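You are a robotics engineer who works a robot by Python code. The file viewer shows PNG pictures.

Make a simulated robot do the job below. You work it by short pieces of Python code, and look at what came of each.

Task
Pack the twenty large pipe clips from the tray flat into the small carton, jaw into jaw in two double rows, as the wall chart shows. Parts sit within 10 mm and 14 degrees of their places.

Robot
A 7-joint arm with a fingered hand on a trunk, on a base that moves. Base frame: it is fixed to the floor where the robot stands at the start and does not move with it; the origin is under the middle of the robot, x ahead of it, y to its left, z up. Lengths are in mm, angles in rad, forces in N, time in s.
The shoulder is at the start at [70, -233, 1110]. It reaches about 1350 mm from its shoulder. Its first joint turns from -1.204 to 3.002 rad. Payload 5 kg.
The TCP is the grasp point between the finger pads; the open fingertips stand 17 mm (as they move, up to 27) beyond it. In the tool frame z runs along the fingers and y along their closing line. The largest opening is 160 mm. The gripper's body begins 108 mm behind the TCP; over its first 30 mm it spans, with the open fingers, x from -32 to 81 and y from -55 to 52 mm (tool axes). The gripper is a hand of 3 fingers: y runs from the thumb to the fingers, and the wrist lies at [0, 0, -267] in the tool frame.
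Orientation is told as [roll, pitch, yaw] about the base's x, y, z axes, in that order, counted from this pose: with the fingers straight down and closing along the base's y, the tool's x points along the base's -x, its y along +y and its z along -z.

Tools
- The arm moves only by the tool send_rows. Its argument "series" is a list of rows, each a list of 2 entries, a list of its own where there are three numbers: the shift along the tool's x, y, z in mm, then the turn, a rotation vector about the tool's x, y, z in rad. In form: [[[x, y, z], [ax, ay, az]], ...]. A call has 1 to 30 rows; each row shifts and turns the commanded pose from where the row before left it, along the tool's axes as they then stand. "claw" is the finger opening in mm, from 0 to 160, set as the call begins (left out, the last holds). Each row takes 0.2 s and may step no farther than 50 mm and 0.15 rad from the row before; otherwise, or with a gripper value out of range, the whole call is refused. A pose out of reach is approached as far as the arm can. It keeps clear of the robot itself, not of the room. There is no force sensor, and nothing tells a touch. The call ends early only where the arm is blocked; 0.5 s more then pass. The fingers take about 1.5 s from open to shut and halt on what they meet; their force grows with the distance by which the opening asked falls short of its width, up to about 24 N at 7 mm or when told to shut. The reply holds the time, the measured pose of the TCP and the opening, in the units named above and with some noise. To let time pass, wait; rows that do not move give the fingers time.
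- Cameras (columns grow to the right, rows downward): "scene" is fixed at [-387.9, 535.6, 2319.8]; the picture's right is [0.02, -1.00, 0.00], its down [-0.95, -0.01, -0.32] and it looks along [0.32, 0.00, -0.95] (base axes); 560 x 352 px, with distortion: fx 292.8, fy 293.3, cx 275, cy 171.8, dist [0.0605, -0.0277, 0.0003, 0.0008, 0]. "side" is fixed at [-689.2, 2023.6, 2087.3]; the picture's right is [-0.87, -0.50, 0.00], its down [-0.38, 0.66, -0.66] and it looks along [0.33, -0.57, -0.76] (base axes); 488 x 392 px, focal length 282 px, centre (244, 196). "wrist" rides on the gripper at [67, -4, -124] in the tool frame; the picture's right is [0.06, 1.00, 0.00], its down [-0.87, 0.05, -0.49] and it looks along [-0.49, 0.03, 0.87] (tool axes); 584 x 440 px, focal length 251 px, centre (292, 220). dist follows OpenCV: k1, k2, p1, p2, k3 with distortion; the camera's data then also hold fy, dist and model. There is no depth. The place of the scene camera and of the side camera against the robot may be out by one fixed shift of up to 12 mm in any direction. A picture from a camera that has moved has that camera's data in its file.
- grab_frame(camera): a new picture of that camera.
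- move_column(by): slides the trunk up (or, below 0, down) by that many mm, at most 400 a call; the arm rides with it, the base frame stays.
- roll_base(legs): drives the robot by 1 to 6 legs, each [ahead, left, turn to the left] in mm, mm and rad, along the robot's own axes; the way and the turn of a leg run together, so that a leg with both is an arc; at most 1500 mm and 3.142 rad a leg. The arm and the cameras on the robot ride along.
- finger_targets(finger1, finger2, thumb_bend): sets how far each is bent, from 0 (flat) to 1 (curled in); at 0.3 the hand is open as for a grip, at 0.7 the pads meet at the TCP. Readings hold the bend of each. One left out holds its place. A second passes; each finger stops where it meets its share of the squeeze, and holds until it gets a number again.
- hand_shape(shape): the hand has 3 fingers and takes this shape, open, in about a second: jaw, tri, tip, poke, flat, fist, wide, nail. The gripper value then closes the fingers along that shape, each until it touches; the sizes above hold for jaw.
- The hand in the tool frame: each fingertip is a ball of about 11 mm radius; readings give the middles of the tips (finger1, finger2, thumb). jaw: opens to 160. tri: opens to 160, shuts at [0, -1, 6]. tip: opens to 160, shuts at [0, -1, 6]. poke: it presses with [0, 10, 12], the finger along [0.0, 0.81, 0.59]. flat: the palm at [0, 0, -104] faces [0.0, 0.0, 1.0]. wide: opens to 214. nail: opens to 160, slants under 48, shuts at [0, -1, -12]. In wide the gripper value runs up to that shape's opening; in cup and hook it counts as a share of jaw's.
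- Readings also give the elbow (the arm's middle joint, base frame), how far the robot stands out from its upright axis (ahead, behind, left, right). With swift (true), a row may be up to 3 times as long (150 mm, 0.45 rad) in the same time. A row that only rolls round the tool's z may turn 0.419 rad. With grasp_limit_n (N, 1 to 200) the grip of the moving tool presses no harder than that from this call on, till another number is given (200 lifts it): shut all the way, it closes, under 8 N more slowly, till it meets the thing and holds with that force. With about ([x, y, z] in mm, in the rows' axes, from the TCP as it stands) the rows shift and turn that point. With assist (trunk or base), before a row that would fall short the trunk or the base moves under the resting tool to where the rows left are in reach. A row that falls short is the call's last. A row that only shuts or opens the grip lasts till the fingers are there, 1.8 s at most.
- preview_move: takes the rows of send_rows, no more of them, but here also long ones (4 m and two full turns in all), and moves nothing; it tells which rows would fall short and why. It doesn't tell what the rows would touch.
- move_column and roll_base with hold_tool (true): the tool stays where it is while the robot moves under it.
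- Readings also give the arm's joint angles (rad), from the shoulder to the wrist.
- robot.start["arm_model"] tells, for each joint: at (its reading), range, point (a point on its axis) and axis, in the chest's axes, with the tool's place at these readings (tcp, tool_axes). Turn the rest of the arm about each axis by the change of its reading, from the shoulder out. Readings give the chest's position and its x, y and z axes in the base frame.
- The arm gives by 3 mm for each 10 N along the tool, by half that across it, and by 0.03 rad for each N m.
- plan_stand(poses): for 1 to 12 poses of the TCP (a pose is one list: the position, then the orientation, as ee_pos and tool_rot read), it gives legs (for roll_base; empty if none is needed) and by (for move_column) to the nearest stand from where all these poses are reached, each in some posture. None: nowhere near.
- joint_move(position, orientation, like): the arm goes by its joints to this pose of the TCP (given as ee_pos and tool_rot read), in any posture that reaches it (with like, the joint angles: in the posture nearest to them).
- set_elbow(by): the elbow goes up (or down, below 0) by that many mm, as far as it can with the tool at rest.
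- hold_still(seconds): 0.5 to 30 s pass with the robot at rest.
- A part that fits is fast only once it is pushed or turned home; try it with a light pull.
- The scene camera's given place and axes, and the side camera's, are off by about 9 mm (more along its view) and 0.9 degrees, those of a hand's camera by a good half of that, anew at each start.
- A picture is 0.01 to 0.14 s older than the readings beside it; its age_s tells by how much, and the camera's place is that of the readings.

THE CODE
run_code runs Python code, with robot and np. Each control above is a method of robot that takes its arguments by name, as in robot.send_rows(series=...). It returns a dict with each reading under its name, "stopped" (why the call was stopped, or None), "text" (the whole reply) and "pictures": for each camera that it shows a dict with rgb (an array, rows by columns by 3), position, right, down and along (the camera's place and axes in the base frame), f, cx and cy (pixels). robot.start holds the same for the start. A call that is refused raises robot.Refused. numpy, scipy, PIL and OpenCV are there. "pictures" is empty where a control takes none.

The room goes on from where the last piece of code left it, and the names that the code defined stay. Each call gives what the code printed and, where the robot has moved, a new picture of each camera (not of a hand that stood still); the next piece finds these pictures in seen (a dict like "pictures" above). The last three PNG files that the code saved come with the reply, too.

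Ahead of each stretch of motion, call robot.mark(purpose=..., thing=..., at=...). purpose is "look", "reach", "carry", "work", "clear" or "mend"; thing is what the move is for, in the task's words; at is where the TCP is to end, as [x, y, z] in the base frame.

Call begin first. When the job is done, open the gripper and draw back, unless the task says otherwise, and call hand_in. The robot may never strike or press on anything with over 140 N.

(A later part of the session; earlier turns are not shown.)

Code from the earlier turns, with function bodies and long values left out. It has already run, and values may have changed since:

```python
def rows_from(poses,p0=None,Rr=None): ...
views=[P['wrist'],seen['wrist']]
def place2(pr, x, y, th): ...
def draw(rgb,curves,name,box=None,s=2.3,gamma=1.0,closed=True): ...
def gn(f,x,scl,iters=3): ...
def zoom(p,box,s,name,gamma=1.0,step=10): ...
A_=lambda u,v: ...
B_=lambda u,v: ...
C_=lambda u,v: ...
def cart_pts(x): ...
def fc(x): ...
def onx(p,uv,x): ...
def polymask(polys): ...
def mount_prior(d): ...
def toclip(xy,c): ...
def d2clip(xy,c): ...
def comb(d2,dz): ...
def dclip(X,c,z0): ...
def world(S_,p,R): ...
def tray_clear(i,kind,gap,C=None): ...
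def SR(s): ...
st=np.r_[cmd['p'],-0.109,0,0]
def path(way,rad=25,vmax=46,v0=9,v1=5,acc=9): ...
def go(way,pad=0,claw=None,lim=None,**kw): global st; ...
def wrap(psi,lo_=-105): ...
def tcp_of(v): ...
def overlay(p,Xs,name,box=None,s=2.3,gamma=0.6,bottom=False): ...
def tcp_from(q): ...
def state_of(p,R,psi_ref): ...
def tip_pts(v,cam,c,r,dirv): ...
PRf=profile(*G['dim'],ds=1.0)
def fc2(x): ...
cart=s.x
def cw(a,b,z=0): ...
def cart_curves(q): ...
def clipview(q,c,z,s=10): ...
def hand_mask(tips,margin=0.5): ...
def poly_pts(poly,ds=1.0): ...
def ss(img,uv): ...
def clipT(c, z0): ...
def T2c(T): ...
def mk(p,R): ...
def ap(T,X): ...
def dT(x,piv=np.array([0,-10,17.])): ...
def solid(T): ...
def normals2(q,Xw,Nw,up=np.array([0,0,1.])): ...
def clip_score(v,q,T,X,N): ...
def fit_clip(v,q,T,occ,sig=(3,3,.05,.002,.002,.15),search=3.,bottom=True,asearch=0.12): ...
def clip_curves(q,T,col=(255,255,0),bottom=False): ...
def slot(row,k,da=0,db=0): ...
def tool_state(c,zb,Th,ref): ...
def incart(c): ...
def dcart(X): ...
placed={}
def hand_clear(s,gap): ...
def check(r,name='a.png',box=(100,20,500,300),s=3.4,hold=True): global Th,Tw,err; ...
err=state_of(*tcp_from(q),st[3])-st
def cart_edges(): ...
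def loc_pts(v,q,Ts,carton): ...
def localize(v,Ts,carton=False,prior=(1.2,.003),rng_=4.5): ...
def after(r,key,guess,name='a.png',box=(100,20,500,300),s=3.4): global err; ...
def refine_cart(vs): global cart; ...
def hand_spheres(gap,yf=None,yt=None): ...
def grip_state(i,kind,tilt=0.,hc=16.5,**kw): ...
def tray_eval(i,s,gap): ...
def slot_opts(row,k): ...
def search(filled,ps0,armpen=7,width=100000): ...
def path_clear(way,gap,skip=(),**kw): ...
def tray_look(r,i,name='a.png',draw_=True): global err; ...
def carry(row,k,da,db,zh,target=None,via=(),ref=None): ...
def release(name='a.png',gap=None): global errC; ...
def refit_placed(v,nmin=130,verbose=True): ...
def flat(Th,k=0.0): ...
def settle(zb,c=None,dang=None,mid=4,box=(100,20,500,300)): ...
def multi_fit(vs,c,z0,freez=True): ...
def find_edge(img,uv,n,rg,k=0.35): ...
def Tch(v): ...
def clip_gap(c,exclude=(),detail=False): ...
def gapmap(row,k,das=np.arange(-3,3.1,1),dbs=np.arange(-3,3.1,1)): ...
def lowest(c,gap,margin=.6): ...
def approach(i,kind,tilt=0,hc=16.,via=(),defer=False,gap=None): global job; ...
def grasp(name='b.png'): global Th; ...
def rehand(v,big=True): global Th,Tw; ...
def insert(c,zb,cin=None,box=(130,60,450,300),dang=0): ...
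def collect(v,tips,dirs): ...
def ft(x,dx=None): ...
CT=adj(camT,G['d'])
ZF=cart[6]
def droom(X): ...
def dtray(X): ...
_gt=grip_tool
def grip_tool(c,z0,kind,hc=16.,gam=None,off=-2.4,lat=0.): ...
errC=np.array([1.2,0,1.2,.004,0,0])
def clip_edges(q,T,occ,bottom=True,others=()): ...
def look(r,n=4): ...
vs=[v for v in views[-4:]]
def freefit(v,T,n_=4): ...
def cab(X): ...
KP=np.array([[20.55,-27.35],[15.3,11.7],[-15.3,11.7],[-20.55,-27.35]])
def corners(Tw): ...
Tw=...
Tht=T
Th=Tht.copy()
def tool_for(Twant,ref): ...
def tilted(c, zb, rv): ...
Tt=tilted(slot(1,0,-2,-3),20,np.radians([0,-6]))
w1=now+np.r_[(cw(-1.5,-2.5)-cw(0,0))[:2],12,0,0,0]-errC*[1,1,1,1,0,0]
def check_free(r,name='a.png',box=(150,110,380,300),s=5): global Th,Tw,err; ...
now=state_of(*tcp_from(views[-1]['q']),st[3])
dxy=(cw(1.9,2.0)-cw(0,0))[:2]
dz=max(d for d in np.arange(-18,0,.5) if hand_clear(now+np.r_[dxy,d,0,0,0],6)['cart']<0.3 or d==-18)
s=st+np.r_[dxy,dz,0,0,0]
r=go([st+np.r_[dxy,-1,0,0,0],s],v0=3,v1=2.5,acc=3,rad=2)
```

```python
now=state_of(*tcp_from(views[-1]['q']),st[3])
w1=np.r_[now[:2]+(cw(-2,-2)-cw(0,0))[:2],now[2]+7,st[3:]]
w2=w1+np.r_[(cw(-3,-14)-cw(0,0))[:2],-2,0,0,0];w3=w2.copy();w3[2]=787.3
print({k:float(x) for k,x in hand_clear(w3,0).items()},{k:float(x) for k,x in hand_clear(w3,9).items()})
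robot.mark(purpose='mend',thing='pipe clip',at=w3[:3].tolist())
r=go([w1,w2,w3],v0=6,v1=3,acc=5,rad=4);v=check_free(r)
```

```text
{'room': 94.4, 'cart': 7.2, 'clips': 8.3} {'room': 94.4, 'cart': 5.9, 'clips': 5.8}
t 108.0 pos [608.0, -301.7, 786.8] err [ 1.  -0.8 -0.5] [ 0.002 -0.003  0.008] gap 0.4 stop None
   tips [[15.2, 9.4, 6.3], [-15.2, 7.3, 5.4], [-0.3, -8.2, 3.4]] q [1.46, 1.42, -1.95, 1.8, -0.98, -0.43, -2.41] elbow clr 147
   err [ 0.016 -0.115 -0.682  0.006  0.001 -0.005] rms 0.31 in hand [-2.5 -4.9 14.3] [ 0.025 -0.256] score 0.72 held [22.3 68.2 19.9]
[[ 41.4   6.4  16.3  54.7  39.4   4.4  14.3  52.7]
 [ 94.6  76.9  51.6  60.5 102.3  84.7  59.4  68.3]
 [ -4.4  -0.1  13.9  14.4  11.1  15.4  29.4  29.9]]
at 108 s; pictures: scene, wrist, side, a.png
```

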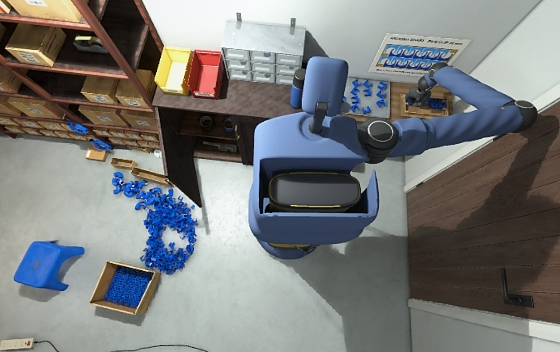

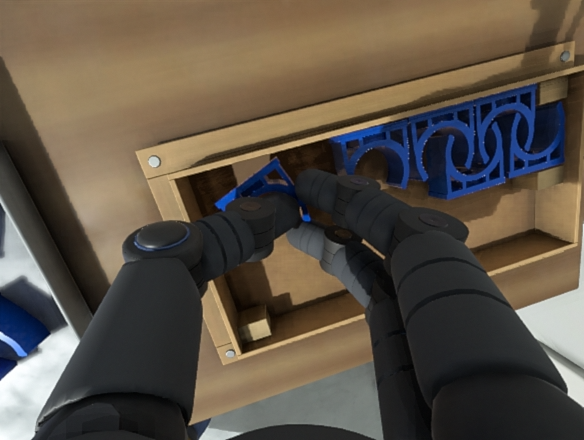

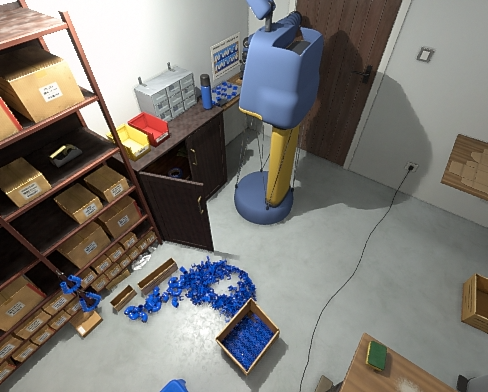

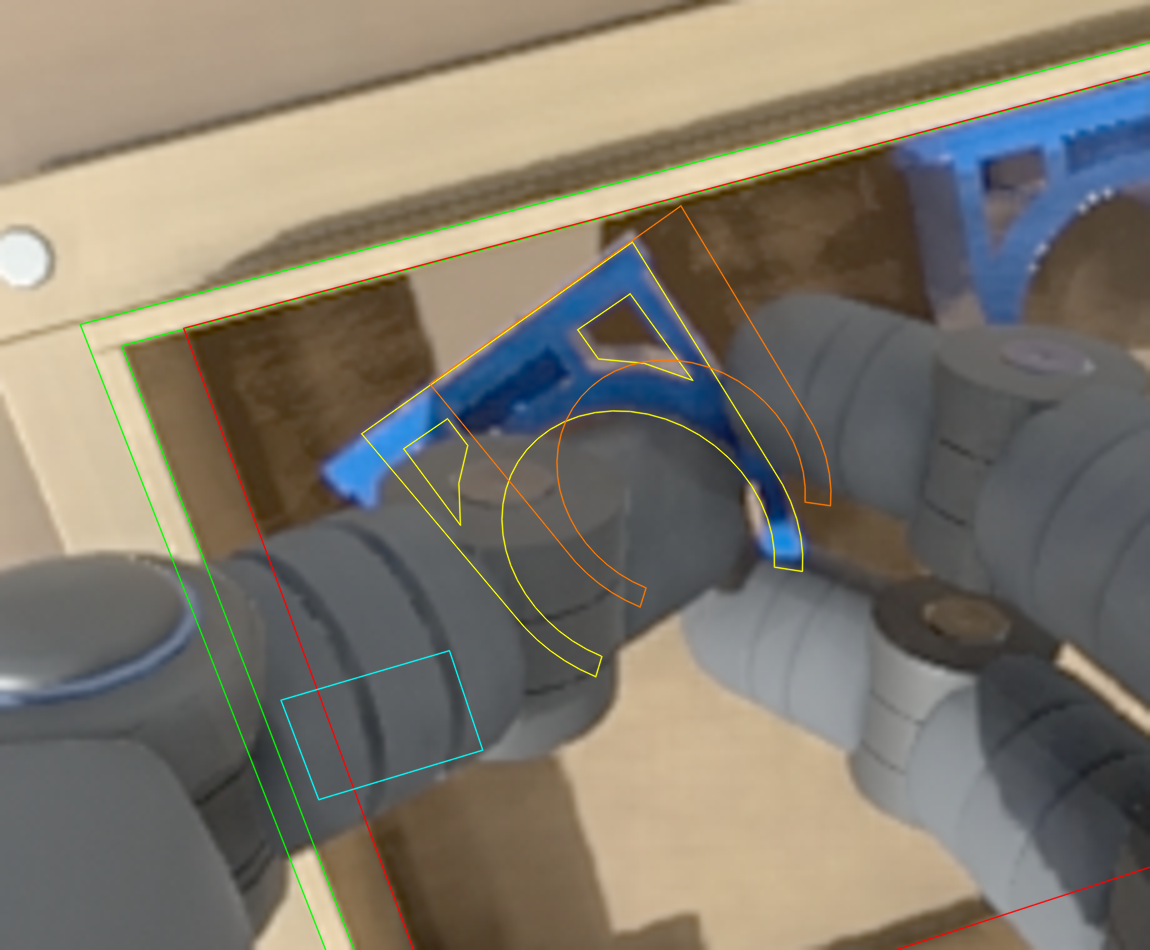

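```python
r=go([],pad=1,claw=10)
v=look(r);q=localize(v,[clipT(c,ZF) for c in placed.values()],True,(1.5,.003));err=state_of(*tcp_from(q),st[3])-st
best=None
for a in(18,23):
  for b in(70,76,82):
    for an in(5,20):
        T,sc,n=fit_clip(v,q,clipT(np.r_[cw(a,b)[:2],cart[2]+np.pi+np.radians(an)],ZF),v['occ'],(3,3,.05,.002,.002,.15),3.,True,.12)
        if best is None or sc>best[0]: best=(sc,T,n)
sc,T,n=best;print(incart(T2c(T)),sc,n,err.round(3))
draw(v['rgb'],clip_curves(q,T,bottom=True)+cart_curves(q),'a.png',(150,110,380,300),5,.55)
```

```text
t 109.3 pos [608.1, -301.5, 787.3] err [ 1.1 -0.6  0. ] [ 0.001 -0.004  0.007] gap 8.8 stop None
   tips [[15.4, 13.7, 5.5], [-15.0, 15.2, 5.6], [0.3, -14.6, 3.4]] q [1.46, 1.42, -1.95, 1.8, -0.98, -0.43, -2.41] elbow clr 147
[22.7 81.4 14.5] 0.8905496476429476 172 [-0.009  0.275 -0.006  0.006 -0.    -0.007]
at 110 s; pictures: scene, wrist, side, a.png
```

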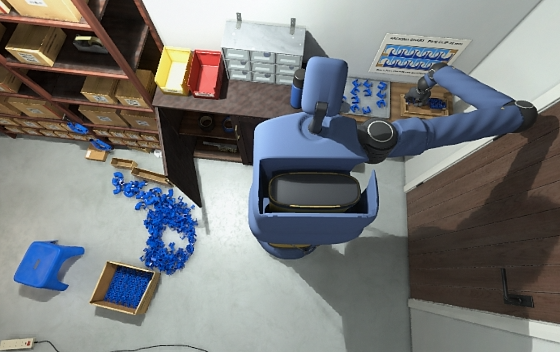

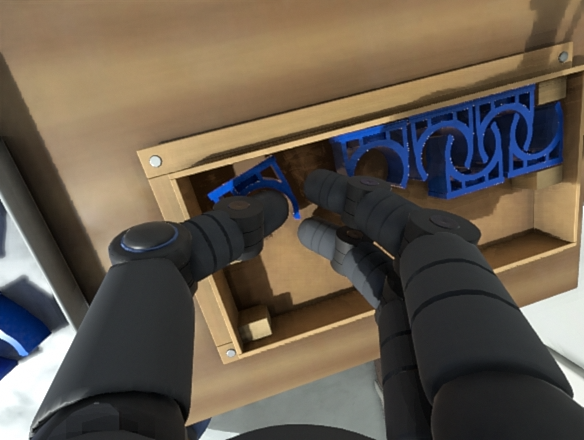

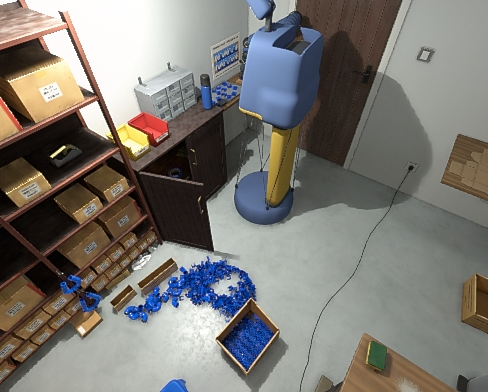

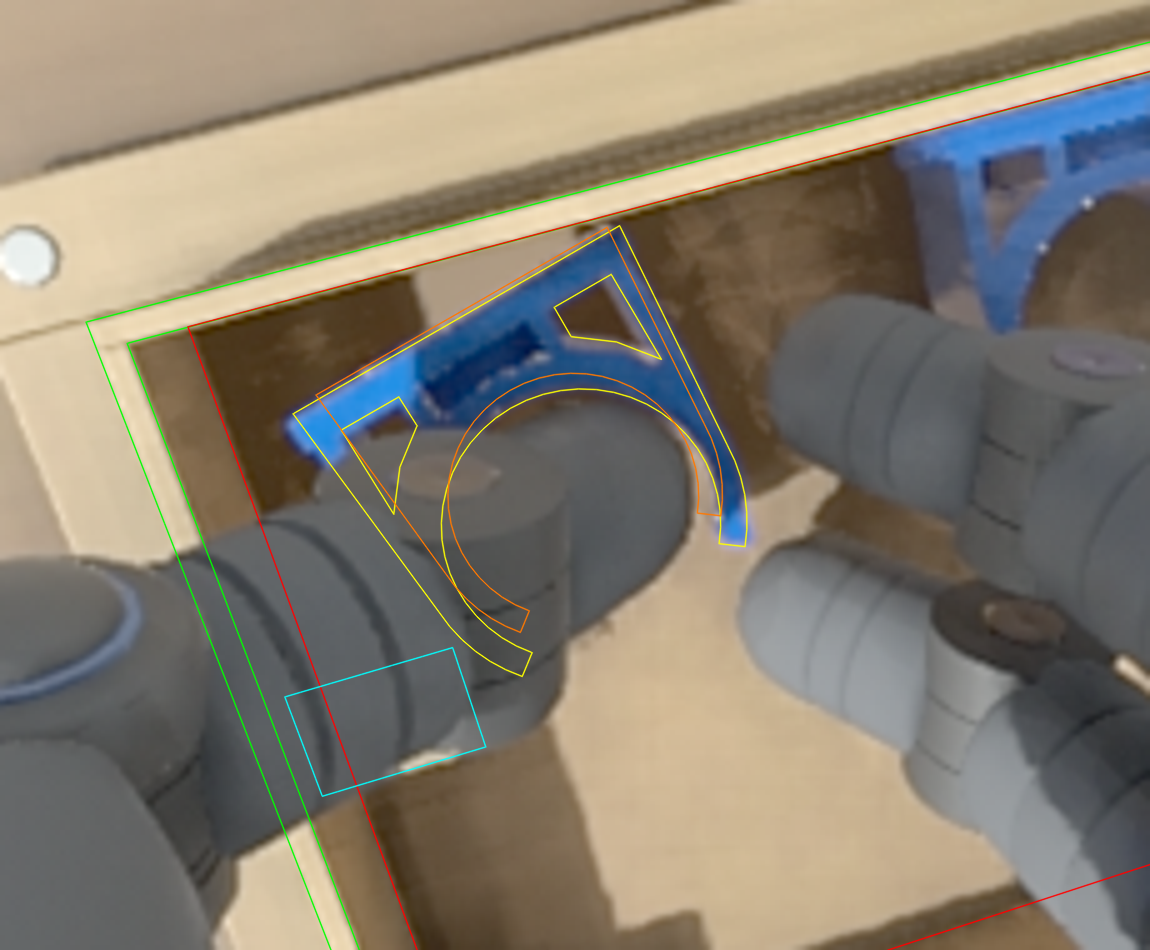

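```python
cc=T2c(T)
p_,ps=grip_tool(cc,ZF,-1,15.5);g=np.r_[p_,wrap(ps),0,0];print(g,st,{k:float(x) for k,x in hand_clear(g,9).items()})
now=state_of(*tcp_from(q),st[3]);S_=hand_spheres(9)
print([round(float((dclip(world(S_,s[:3],SR(s)),cc,ZF)-S_[:,3]).min()),1) for s in [now+(g-now)*t for t in np.linspace(0,1,6)]])
tgt=g-np.array([-.3,-.5,.8,.005,0,0])
print(robot.preview_move(series=rows_from([(x[:3],SR(x)) for x in path([st,tgt])]))['text'])
r=go([tgt],v0=12,v1=8,vmax=25)
v=look(r);q=localize(v,[clipT(c,ZF) for c in placed.values()],True,(1.5,.003));err=state_of(*tcp_from(q),st[3])-st
T,sc,n=fit_clip(v,q,clipT(cc,ZF),v['occ'],(3,3,.05,.002,.002,.15),3.,True,.12);cc=T2c(T);print(incart(cc),sc,err.round(3),(np.linalg.inv(mk(*tcp_from(q)))@T)[:3,3].round(1))
draw(v['rgb'],clip_curves(q,T,bottom=True)+cart_curves(q),'a.png',(150,110,380,300),5,.55)
```

```text
[ 613.20869829 -302.71817549  786.99405598    3.10316497    0.            0.        ] [ 607.01914888 -300.87294983  787.3           2.73019374   -0.24633692   -0.1982653 ] {'room': 61.4, 'cart': 2.0, 'clips': 1.4}
[-2.2, -1.9, -1.4, -1.0, -0.3, 0.5]
every row is in reach
fingertips at the last pose, as now bent (base frame): [[629.0, -317.0, 780.0], [599.0, -315.0, 779.0], [615.0, -287.0, 782.0]]
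t 111.8 pos [614.5, -302.1, 787.0] err [1.  0.1 0.8] [-0.    -0.006  0.008] gap 11.1 stop None
   tips [[14.8, 14.8, 6.1], [-14.1, 14.5, 5.7], [0.0, -16.4, 5.3]] q [1.52, 1.34, -1.98, 1.58, -1.1, -0.02, -2.87] elbow clr 162
[23.9 83.8 13.8] 0.8797794320469808 [-0.167  0.615  0.203  0.004 -0.002 -0.006] [ -1.3 -17.9  21.1]
at 112 s; pictures: scene, wrist, side, a.png
```

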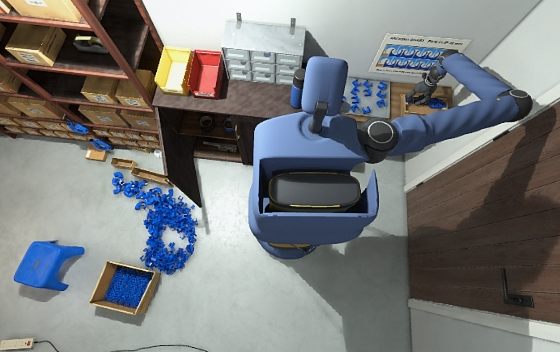

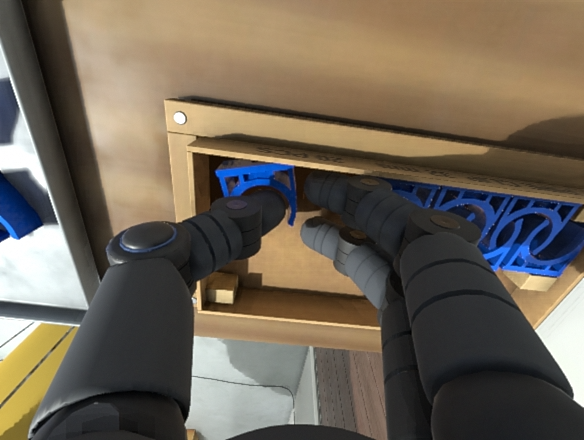

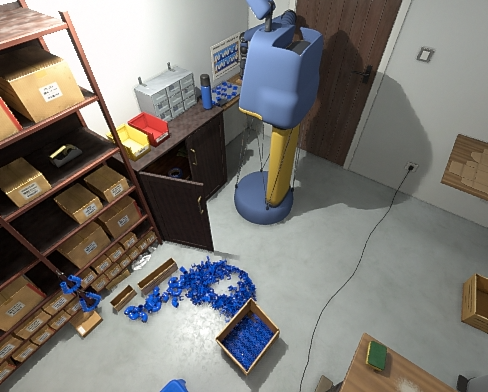

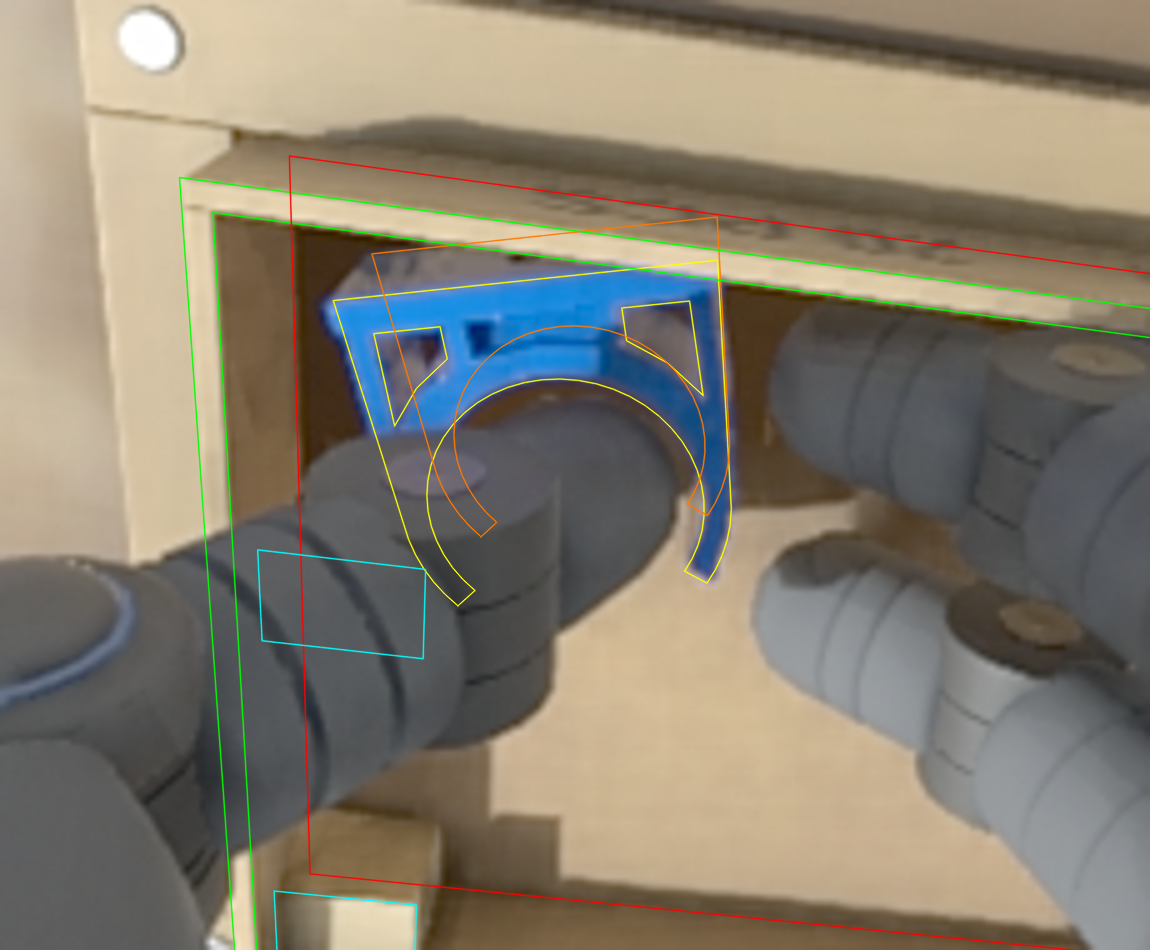

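```python
r=go([],pad=1,claw=0,lim=8)
v=look(r);q=localize(v,[clipT(c,ZF) for c in placed.values()],True,(1.5,.003));err=state_of(*tcp_from(q),st[3])-st
T,sc,n=fit_clip(v,q,clipT(cc,ZF),v['occ'],(3,3,.05,.002,.002,.15),3.6,True,.16);Th=np.linalg.inv(mk(*tcp_from(q)))@T
print(incart(T2c(T)),sc,Th[:3,3].round(1),np.degrees(np.arctan2(Th[1,1],Th[0,1])).round(1))
draw(v['rgb'],clip_curves(q,T,bottom=True)+cart_curves(q),'b.png',(150,110,380,300),4,.55)
if sc>.6:
    f=lambda c,z:tool_state(c,ZF+z,flat(Th),st[3])-err*[1,1,1,1,0,0]
    c1=slot(1,0,-.3,-15);c2=slot(1,0,.3,.3);job['c']=c2
    print(clip_gap(c1,detail=True),clip_gap(c2,detail=True),hand_clear(f(c2,.6)+err,0))
    robot.mark(purpose='carry',thing='pipe clip',at=f(c2,.6)[:3].tolist())
    r=go([f(c1,1),f(c2,.6)],v0=8,v1=3,acc=3,vmax=20,rad=4);v=check(r)
```

```text
t 112.8 pos [614.5, -302.2, 786.9] err [1.  0.  0.7] [-0.001 -0.006  0.006] gap 0.1 stop None
   tips [[15.3, 10.9, 5.4], [-14.9, 10.6, 6.3], [-0.2, -11.6, 5.0]] q [1.52, 1.34, -1.98, 1.58, -1.1, -0.02, -2.87] elbow clr 161
[22.6 81.6 18.8] 0.8216312252270163 [ -2.6 -15.9  21. ] 165.2
{'cart': 1.3, (1, 2): 31.6} {'cart': 0.7} {'room': np.float64(60.6), 'cart': np.float64(5.1), 'clips': np.float64(11.0)}
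t 115.5 pos [616.1, -287.1, 786.6] err [ 1.2 -0.4 -0.2] [-0.002  0.002  0.007] gap 0.5 stop None
   tips [[15.7, 9.4, 5.2], [-14.9, 10.6, 6.3], [0.0, -9.6, 3.5]] q [1.49, 1.33, -1.94, 1.6, -1.13, -0.04, -2.51] elbow clr 162
   loc e [-0.969  1.272 -0.189 -0.001  0.001 -0.001] rms 0.28 nw 533 err [-0.276  0.496  0.005  0.005 -0.003  0.001]
   held [26.7 97.6  0.3] z 0.6 in hand [ -3.3 -15.8  20.8] tilt [-0.004  0.015] score 0.57 n 189
at 116 s; pictures: scene, wrist, side, b.png, a.png
```

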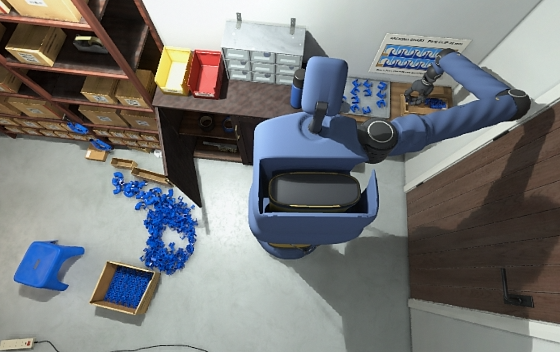

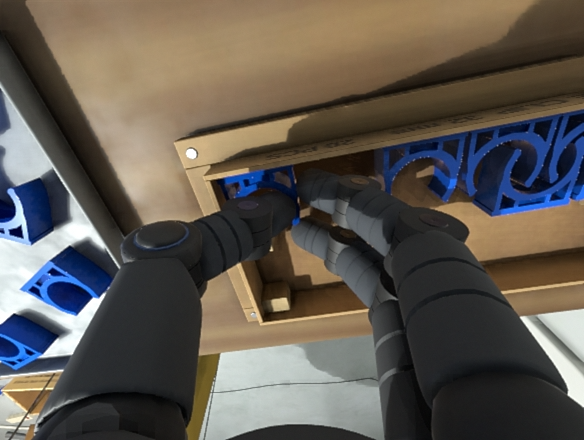

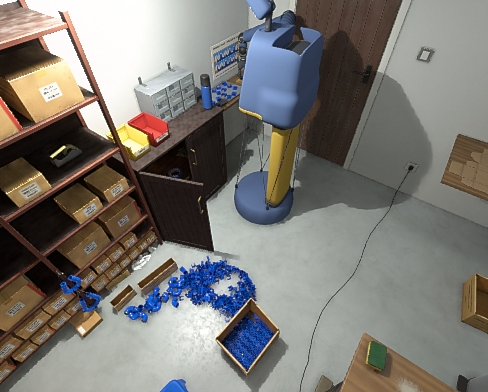

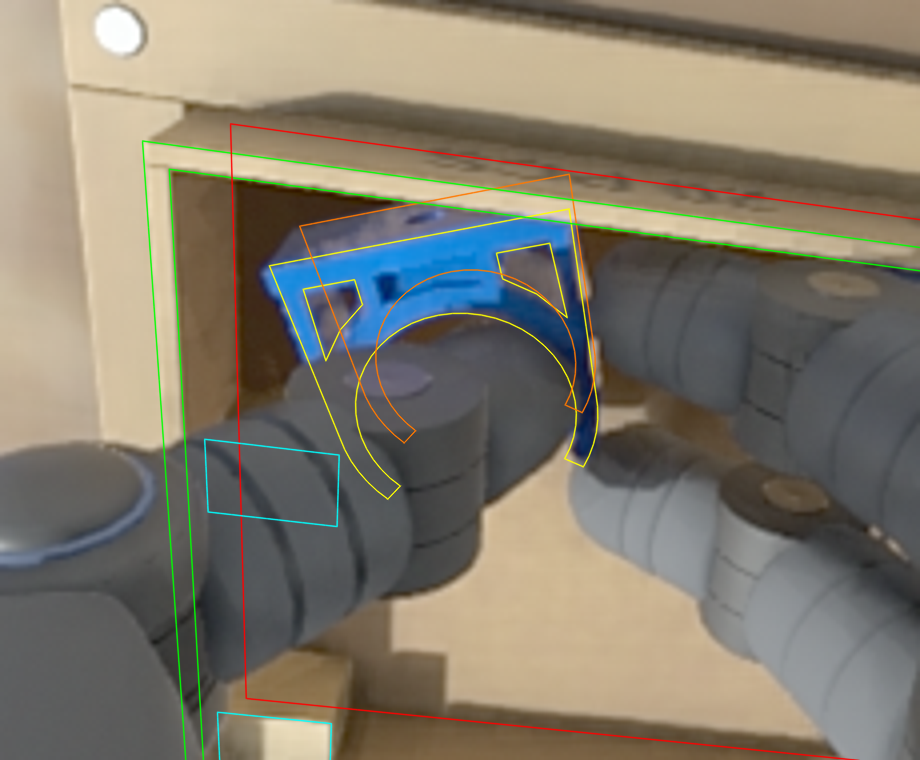

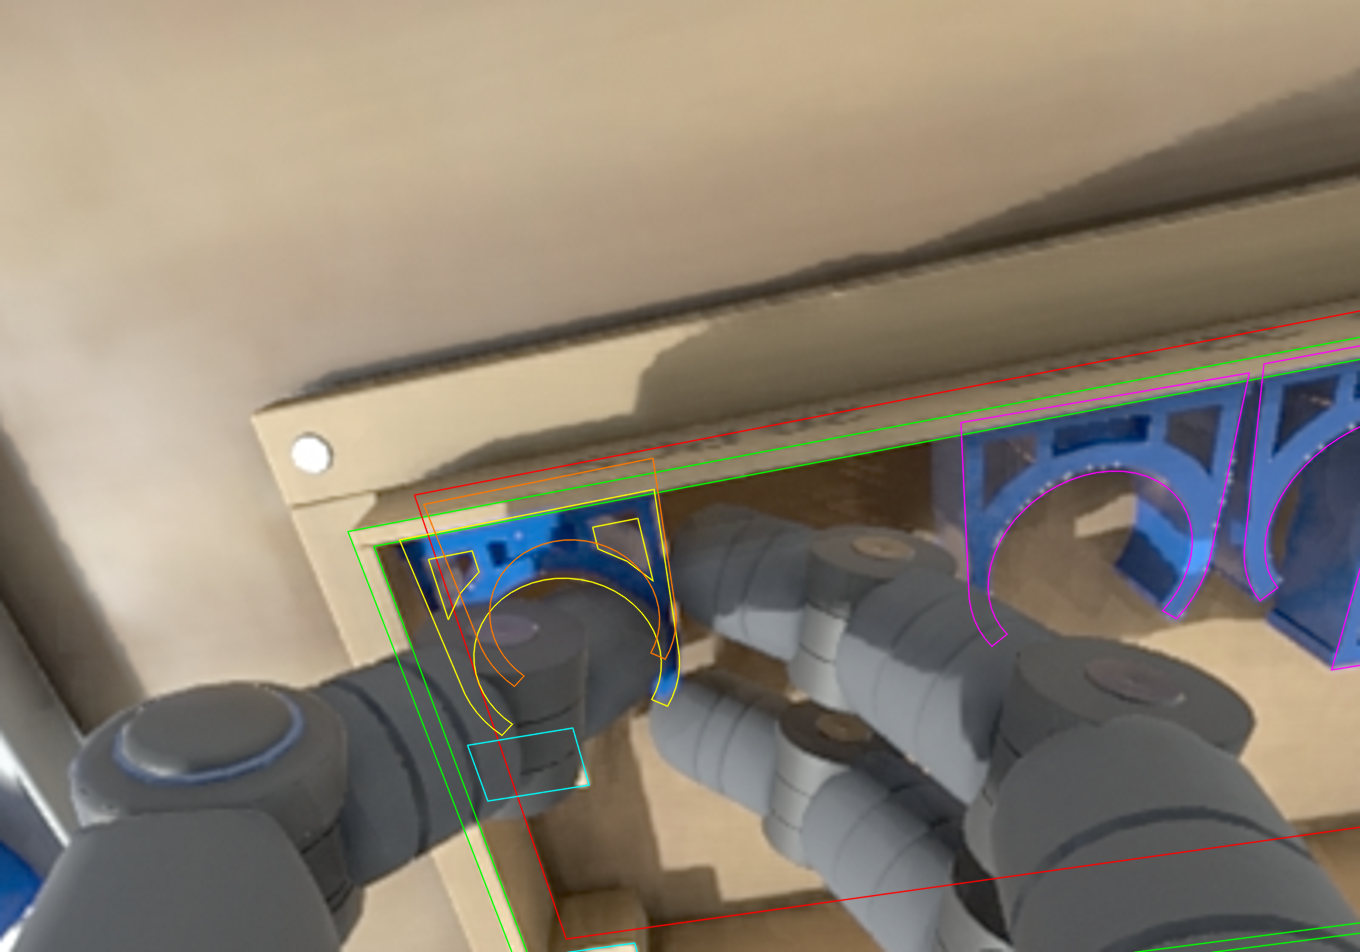

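```python
job['key']=(1,0);v=release('b.png',gap=9);refit_placed(v)
_carry=carry
def carry(row,k,da,db,zh,**kw):
    g=clip_gap(slot(row,k,da,db),detail=True);print('   hover gaps',g)
    assert zh>=21.5 or min(g.values())>3.5
    if zh<29: assert min((cart[4]/2-abs(cab(np.c_[place2(PRf,*slot(row,k,da,db)),[0]*len(PRf)])[:,0])).min(),(cart[3]/2-abs(cab(np.c_[place2(PRf,*slot(row,k,da,db)),[0]*len(PRf)])[:,1])).min())>3.5
    return _carry(row,k,da,db,zh,**kw)
GR=dict(gam=9.,off=-3.1)
def grip_tool(c,z0,kind,hc=16.,gam=None,off=None,lat=0.): return _gt(c,z0,kind,hc,np.radians(GR['gam']),GR['off'],lat)
errC=np.array([0,0,.6,.004,0,0])
approach(18,1,0,14.5)
```

```text
t 116.8 pos [616.1, -286.9, 786.8] err [ 1.2 -0.2  0. ] [-0.002  0.002  0.007] gap 7.9 stop None
   tips [[15.1, 13.5, 6.4], [-15.1, 14.9, 6.5], [0.4, -16.6, 5.0]] q [1.49, 1.33, -1.94, 1.6, -1.13, -0.04, -2.51] elbow clr 162
   free fit: z 0.2 tilt [0.026 0.008] score 0.83
   placed (1, 0) [27.5 97.2  2.6] score 0.82 n 144
   refit (1, 3) [ 28.2 -33.7  -0.1] score 0.72 n 210
   refit (1, 2) [27.7  9.8 -1.1] score 0.76 n 180
   refit (2, 3) [ 27.6 -53.2   0.2] score 0.71 n 240
   refit (1, 0) [27.5 97.2  2.5] score 0.82 n 143
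path {'room': 59.7, 'cart': 6.0, 'clip': 34.5} 12 goal [571.8  -30.35 784.97   3.56   0.     0.  ]
t 119.7 pos [571.4, -31.2, 807.1] err [-0.4 -0.9 -0.4] [ 0.001 -0.003  0.005] gap 8.1 stop None
   tips [[15.1, 15.2, 7.9], [-15.1, 14.9, 6.5], [0.4, -16.6, 5.0]] q [1.53, 1.19, -1.98, 2.04, -1.17, -0.22, -2.75] elbow clr 200
   loc e [-0.076  0.224 -1.35  -0.001 -0.001 -0.   ] rms 0.40 nw 305 err [-0.546 -1.112 -0.432  0.006  0.002 -0.001] | clip 18 moved [0.1 0.1] -0.8 score 0.56 n 160
at 120 s; pictures: scene, wrist, side, b.png, a.png
```

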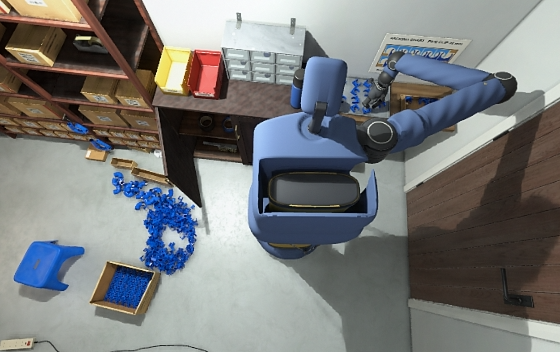

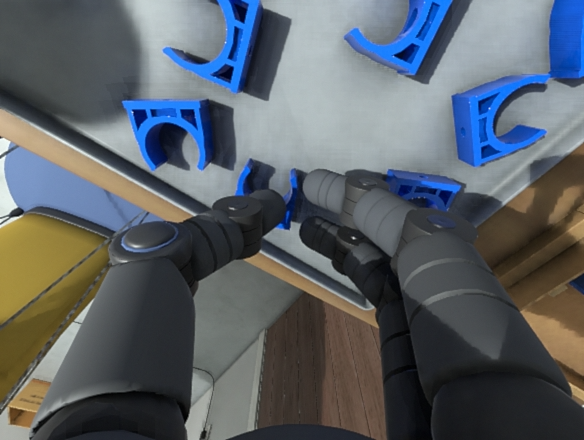

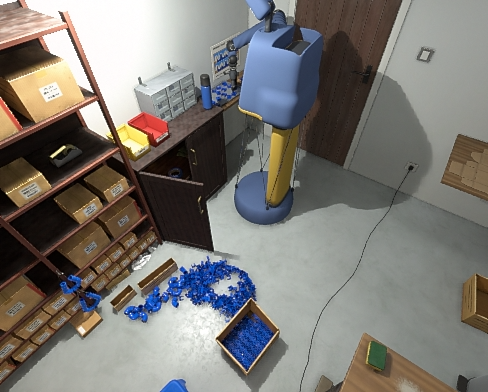

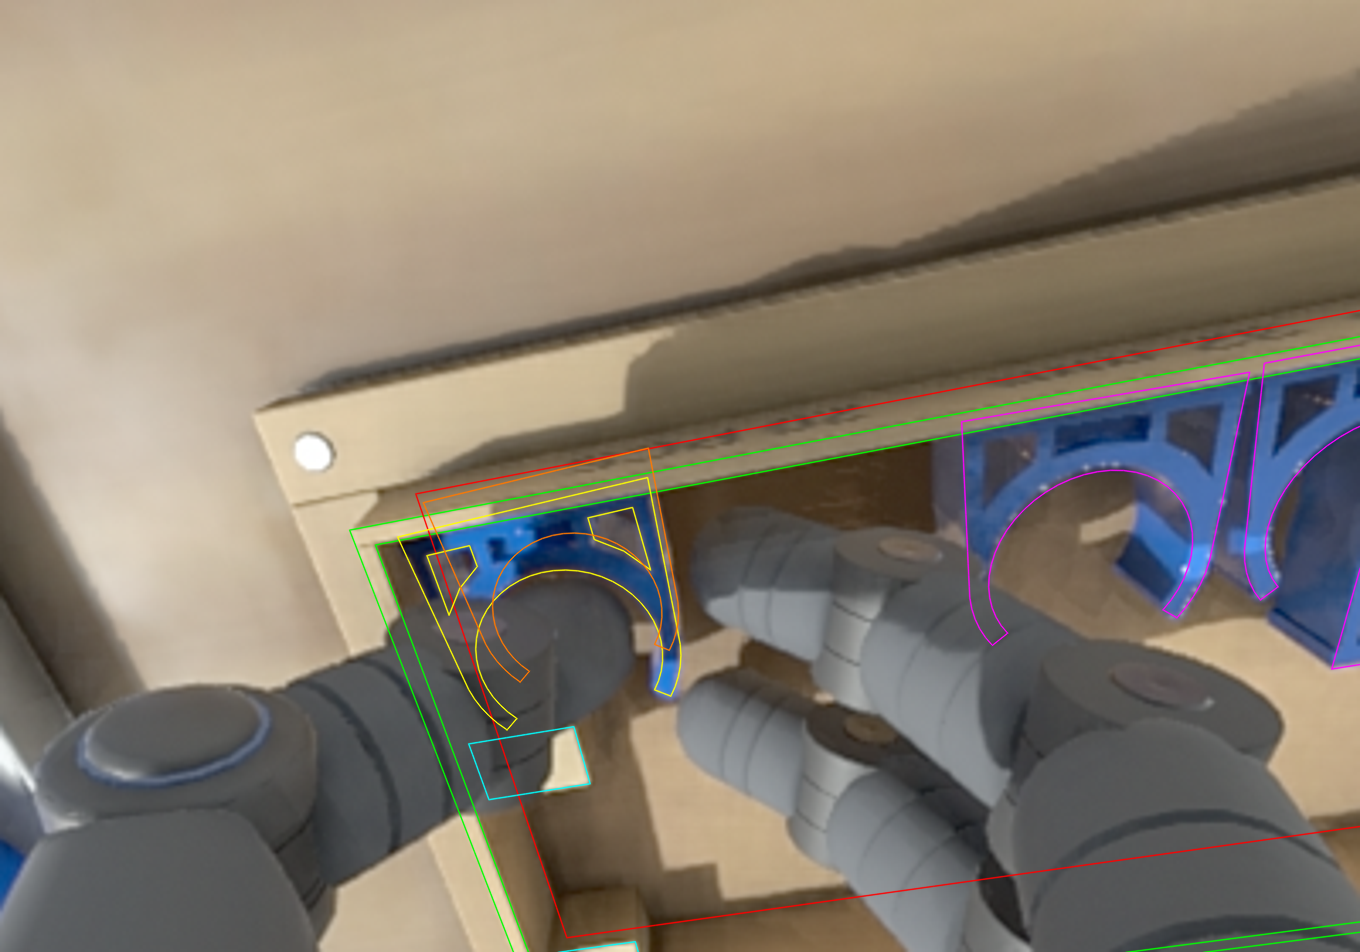

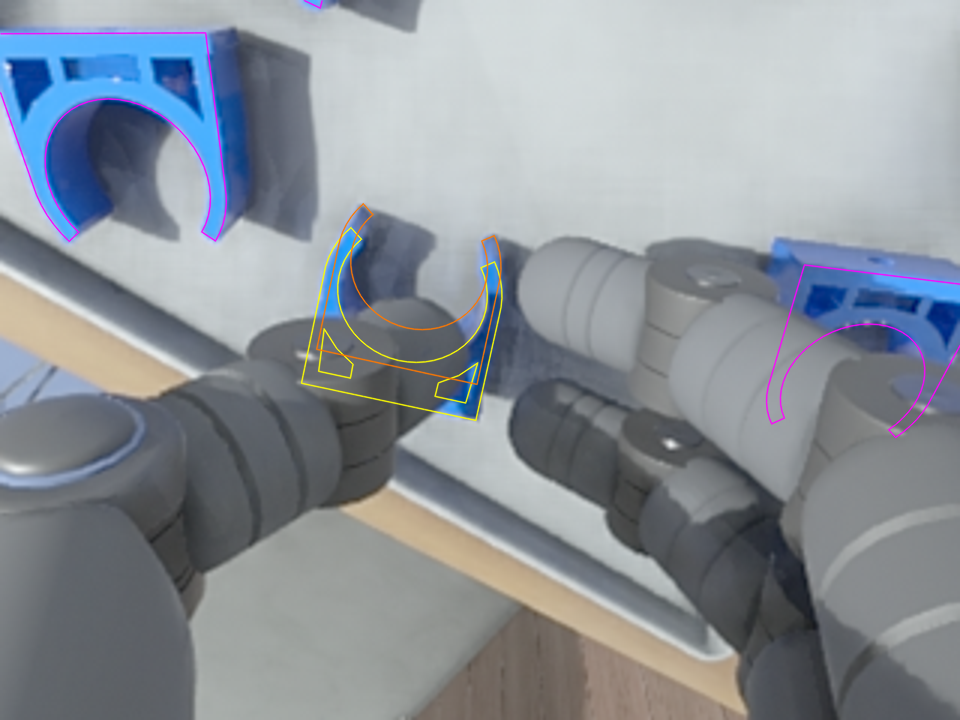

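```python
grasp()
for z in (9,0.3):
    s=tool_state(slot(4,0,0,0),ZF+z,flat(Th),np.radians(184));print(np.degrees(s[3]))
    way=[st+[0,0,50,0,0,0],s+[0,0,50,0,0,0],s]
    print(robot.preview_move(series=rows_from([(x[:3],SR(x)) for x in path([st]+way)]))['text'])
```

```text
clear [136.8, 30.1, {}]
t 120.7 pos [571.6, -29.3, 785.4] err [-0.7 -0.1 -0. ] [-0.     0.001  0.009] gap 8.1 stop None
   tips [[15.1, 15.2, 7.9], [-15.1, 14.9, 6.5], [0.4, -16.6, 5.0]] q [1.5, 1.17, -1.99, 2.02, -1.14, -0.23, -2.75] elbow clr 206
t 122.0 pos [571.5, -29.3, 785.4] err [-0.8 -0.1 -0. ] [ 0.    -0.001  0.009] gap 0.0 stop None
   tips [[14.9, 8.8, 7.0], [-14.8, 11.0, 5.8], [0.2, -10.4, 5.2]] q [1.5, 1.17, -1.99, 2.02, -1.14, -0.23, -2.75] elbow clr 204
   in hand [  2.7 -16.3  21. ] ang 8.0 tilt [ 0.002 -0.002] score 0.36 n 93 moved [-0.4  0.3]
181.83345511978965
every row is in reach
fingertips at the last pose, as now bent (base frame): [[575.0, -312.0, 787.0], [546.0, -315.0, 788.0], [560.0, -292.0, 789.0]]
181.83345511978965
every row is in reach
fingertips at the last pose, as now bent (base frame): [[576.0, -311.0, 779.0], [546.0, -315.0, 780.0], [560.0, -292.0, 781.0]]
at 122 s; pictures: scene, wrist, side, b.png
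```

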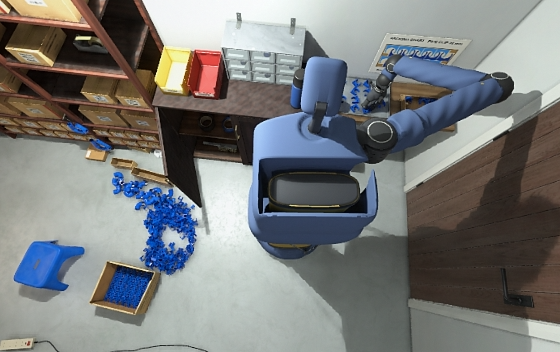

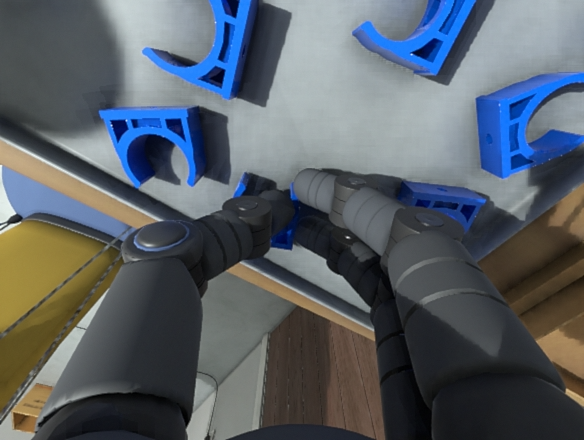

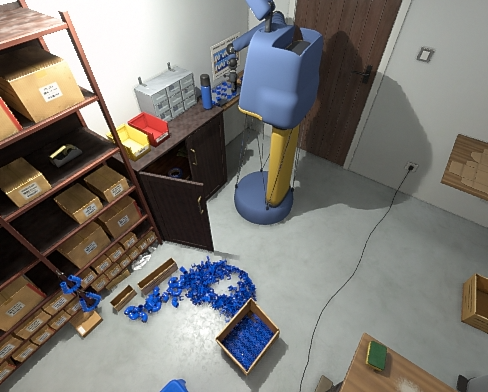

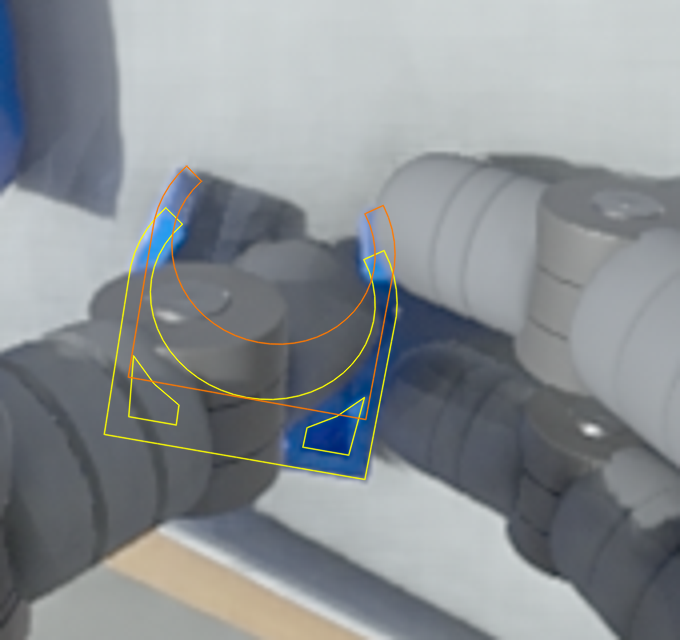

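```python
v=carry(4,0,6,-3,9);rehand(v);refit_placed(v)
```

```text
hover gaps {'cart': 6.8, (1, 0): 26.7}
path {'room': 99.0, 'cart': 10.2, 'clip': 27.7} 13 hover [ 564.61 -306.62  794.64    3.17    0.     -0.  ] {'room': np.float64(109.1), 'cart': np.float64(10.2), 'clips': np.float64(16.2)}
t 125.1 pos [567.7, -307.0, 794.4] err [ 3.1 -0.4 -0.2] [ 0.    -0.005  0.007] gap 0.0 stop None
   tips [[14.5, 8.8, 5.8], [-14.8, 11.0, 5.8], [0.2, -10.4, 5.2]] q [1.54, 1.43, -1.98, 1.67, -1.13, -0.06, -2.94] elbow clr 142
   loc e [-0.467  1.733  0.159 -0.001  0.001 -0.003] rms 0.28 nw 705 err [ 0.59   0.219 -0.404  0.006 -0.002 -0.005]
   held [-21.   72.5  -0.1] z 8.0 in hand [  2.3 -16.2  20.9] tilt [ 0.002 -0.001] score 0.74 n 92
   held [-21.   72.5  -0.1] z 7.9 in hand [  2.3 -16.2  21. ] ang 8.2 tilt [ 0.    -0.002] score 0.74
   refit (1, 4) [ 28.3 -76.    0.5] score 0.58 n 167
   refit (1, 3) [ 28.2 -33.9   1.2] score 0.52 n 215
   refit (1, 2) [27.7  9.7 -0.1] score 0.65 n 231
   refit (2, 4) [ 28.7 -98.6  -0.8] score 0.73 n 200
   refit (2, 3) [ 27.3 -53.3  -0.2] score 0.71 n 257
   refit (1, 0) [27.1 97.3  2.5] score 0.87 n 248
at 125 s; pictures: scene, wrist, side, a.png
```

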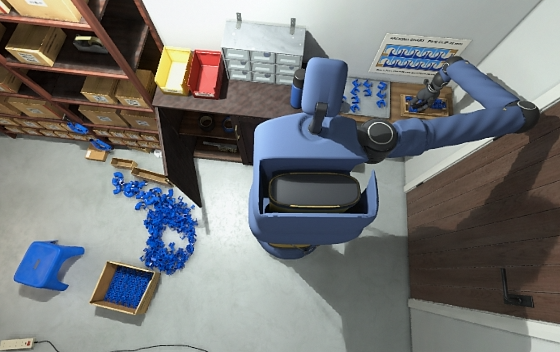

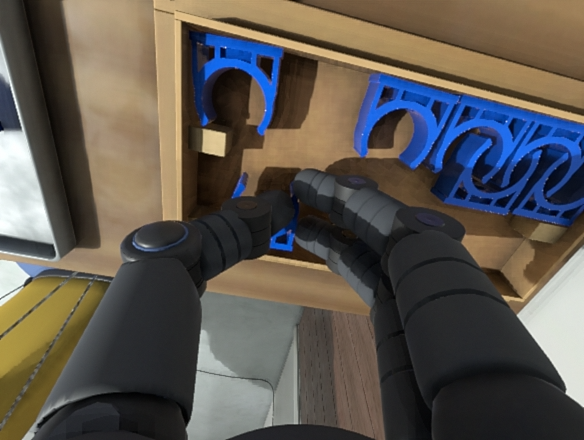

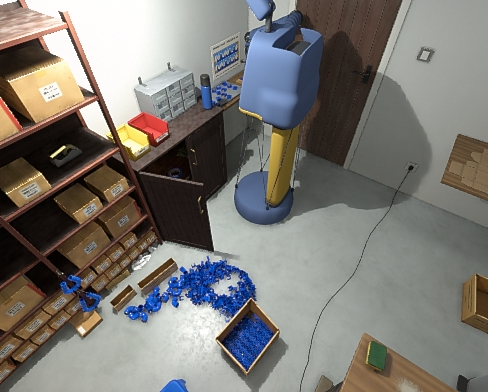

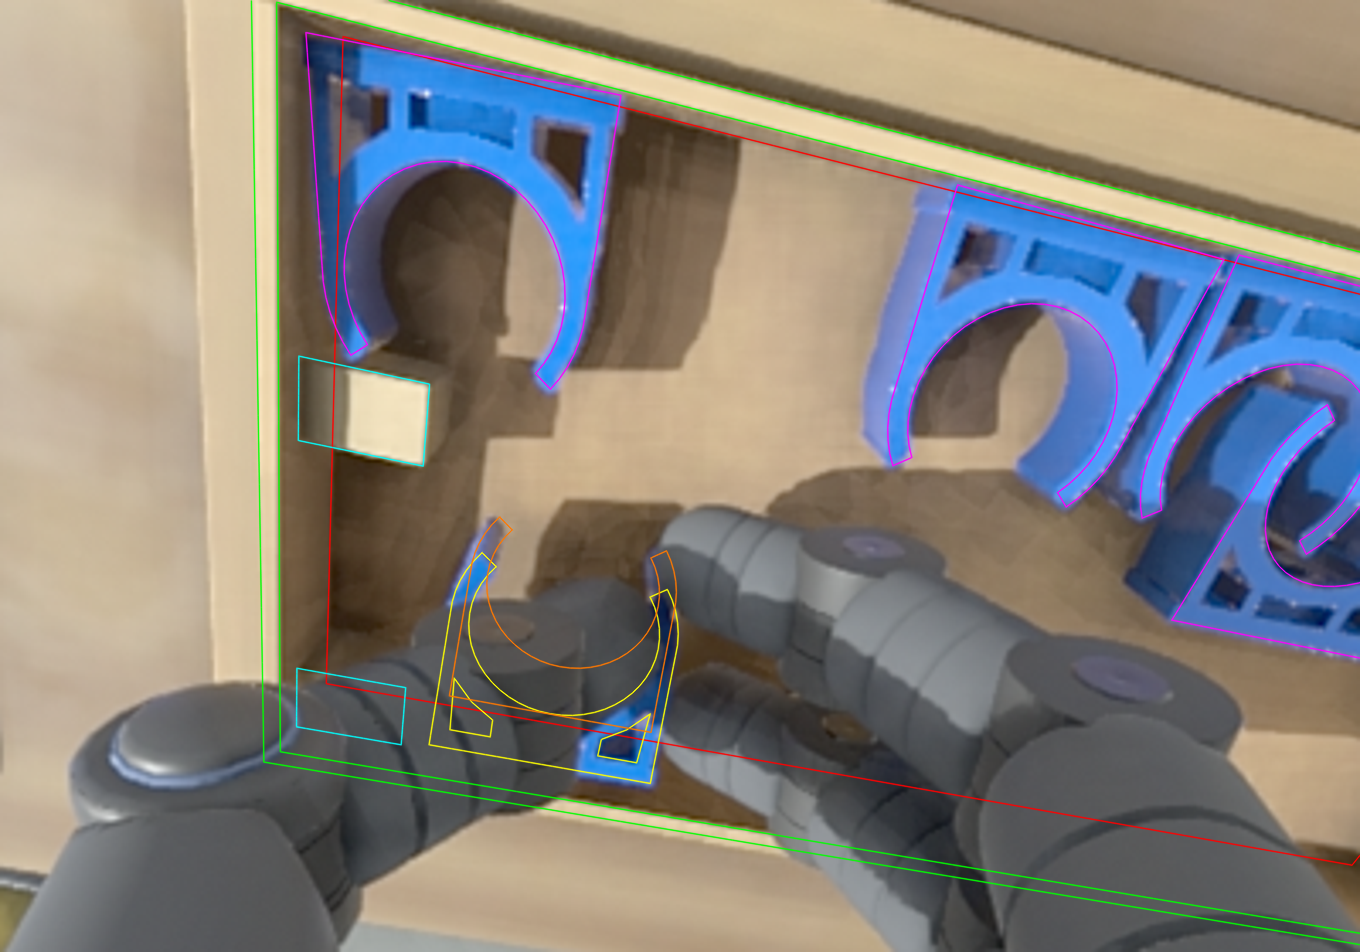

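```python
e_,z_=settle(0.3,slot(4,0,-0.5,0.7),dang=-0.5,mid=3);print(e_,z_)
if e_<1.5 and z_<2.5:
    v=release('b.png',gap=10);refit_placed(v,verbose=False)
    GR=dict(gam=11.,off=-3.1);approach(17,-1,0,14.5)
```

```text
final clear {'room': 115.3, 'cart': 4.0, 'clips': 16.8} {'room': 115.3, 'cart': 4.6, 'clips': 16.3}
t 126.2 pos [561.1, -302.4, 785.1] err [ 2.8 -0.1 -1.8] [-0.002 -0.003  0.008] gap 0.0 stop None
   tips [[14.5, 8.8, 5.8], [-14.8, 11.0, 5.8], [0.2, -10.4, 5.2]] q [1.53, 1.44, -1.99, 1.69, -1.11, -0.06, -2.93] elbow clr 140
   loc e [-1.288  1.056 -0.18  -0.003  0.001 -0.002] rms 0.26 nw 632 err [ 0.514 -0.048 -0.504  0.005 -0.001 -0.004]
   held [-27.8  75.8  -1. ] z 0.2 in hand [  2.2 -16.   21. ] tilt [ 0.004 -0.002] score 0.72 n 90
0.44354588906592196 0.19510831887737368
t 127.3 pos [561.1, -302.5, 785.2] err [ 2.8 -0.2 -1.7] [-0.002 -0.004  0.006] gap 9.6 stop None
   tips [[15.0, 16.9, 6.8], [-15.2, 14.4, 6.1], [-0.3, -17.4, 6.0]] q [1.53, 1.44, -1.99, 1.68, -1.11, -0.06, -2.93] elbow clr 142
   free fit: z 1.5 tilt [0.022 0.004] score 0.78
   placed (4, 0) [-27.3  75.7   0.1] score 0.77 n 161
path {'room': 99.0, 'cart': 3.9, 'clip': 17.7} 14 goal [570.89  31.65 784.97   3.45   0.     0.  ]
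t 130.4 pos [570.4, 32.4, 807.0] err [-0.5  0.7 -0.5] [-0.001 -0.     0.004] gap 9.6 stop None
   tips [[15.0, 16.9, 6.8], [-15.2, 14.4, 6.1], [-0.3, -17.4, 6.0]] q [1.5, 1.1, -1.96, 2.09, -1.19, -0.25, -2.5] elbow clr 229
   loc e [-1.003 -0.553 -1.289 -0.    -0.     0.   ] rms 0.37 nw 278 err [-0.592 -0.88  -0.309  0.005  0.002 -0.003] | clip 17 moved [0.  0.3] -0.1 score 0.66 n 275
at 130 s; pictures: scene, wrist, side, b.png, a.png
```

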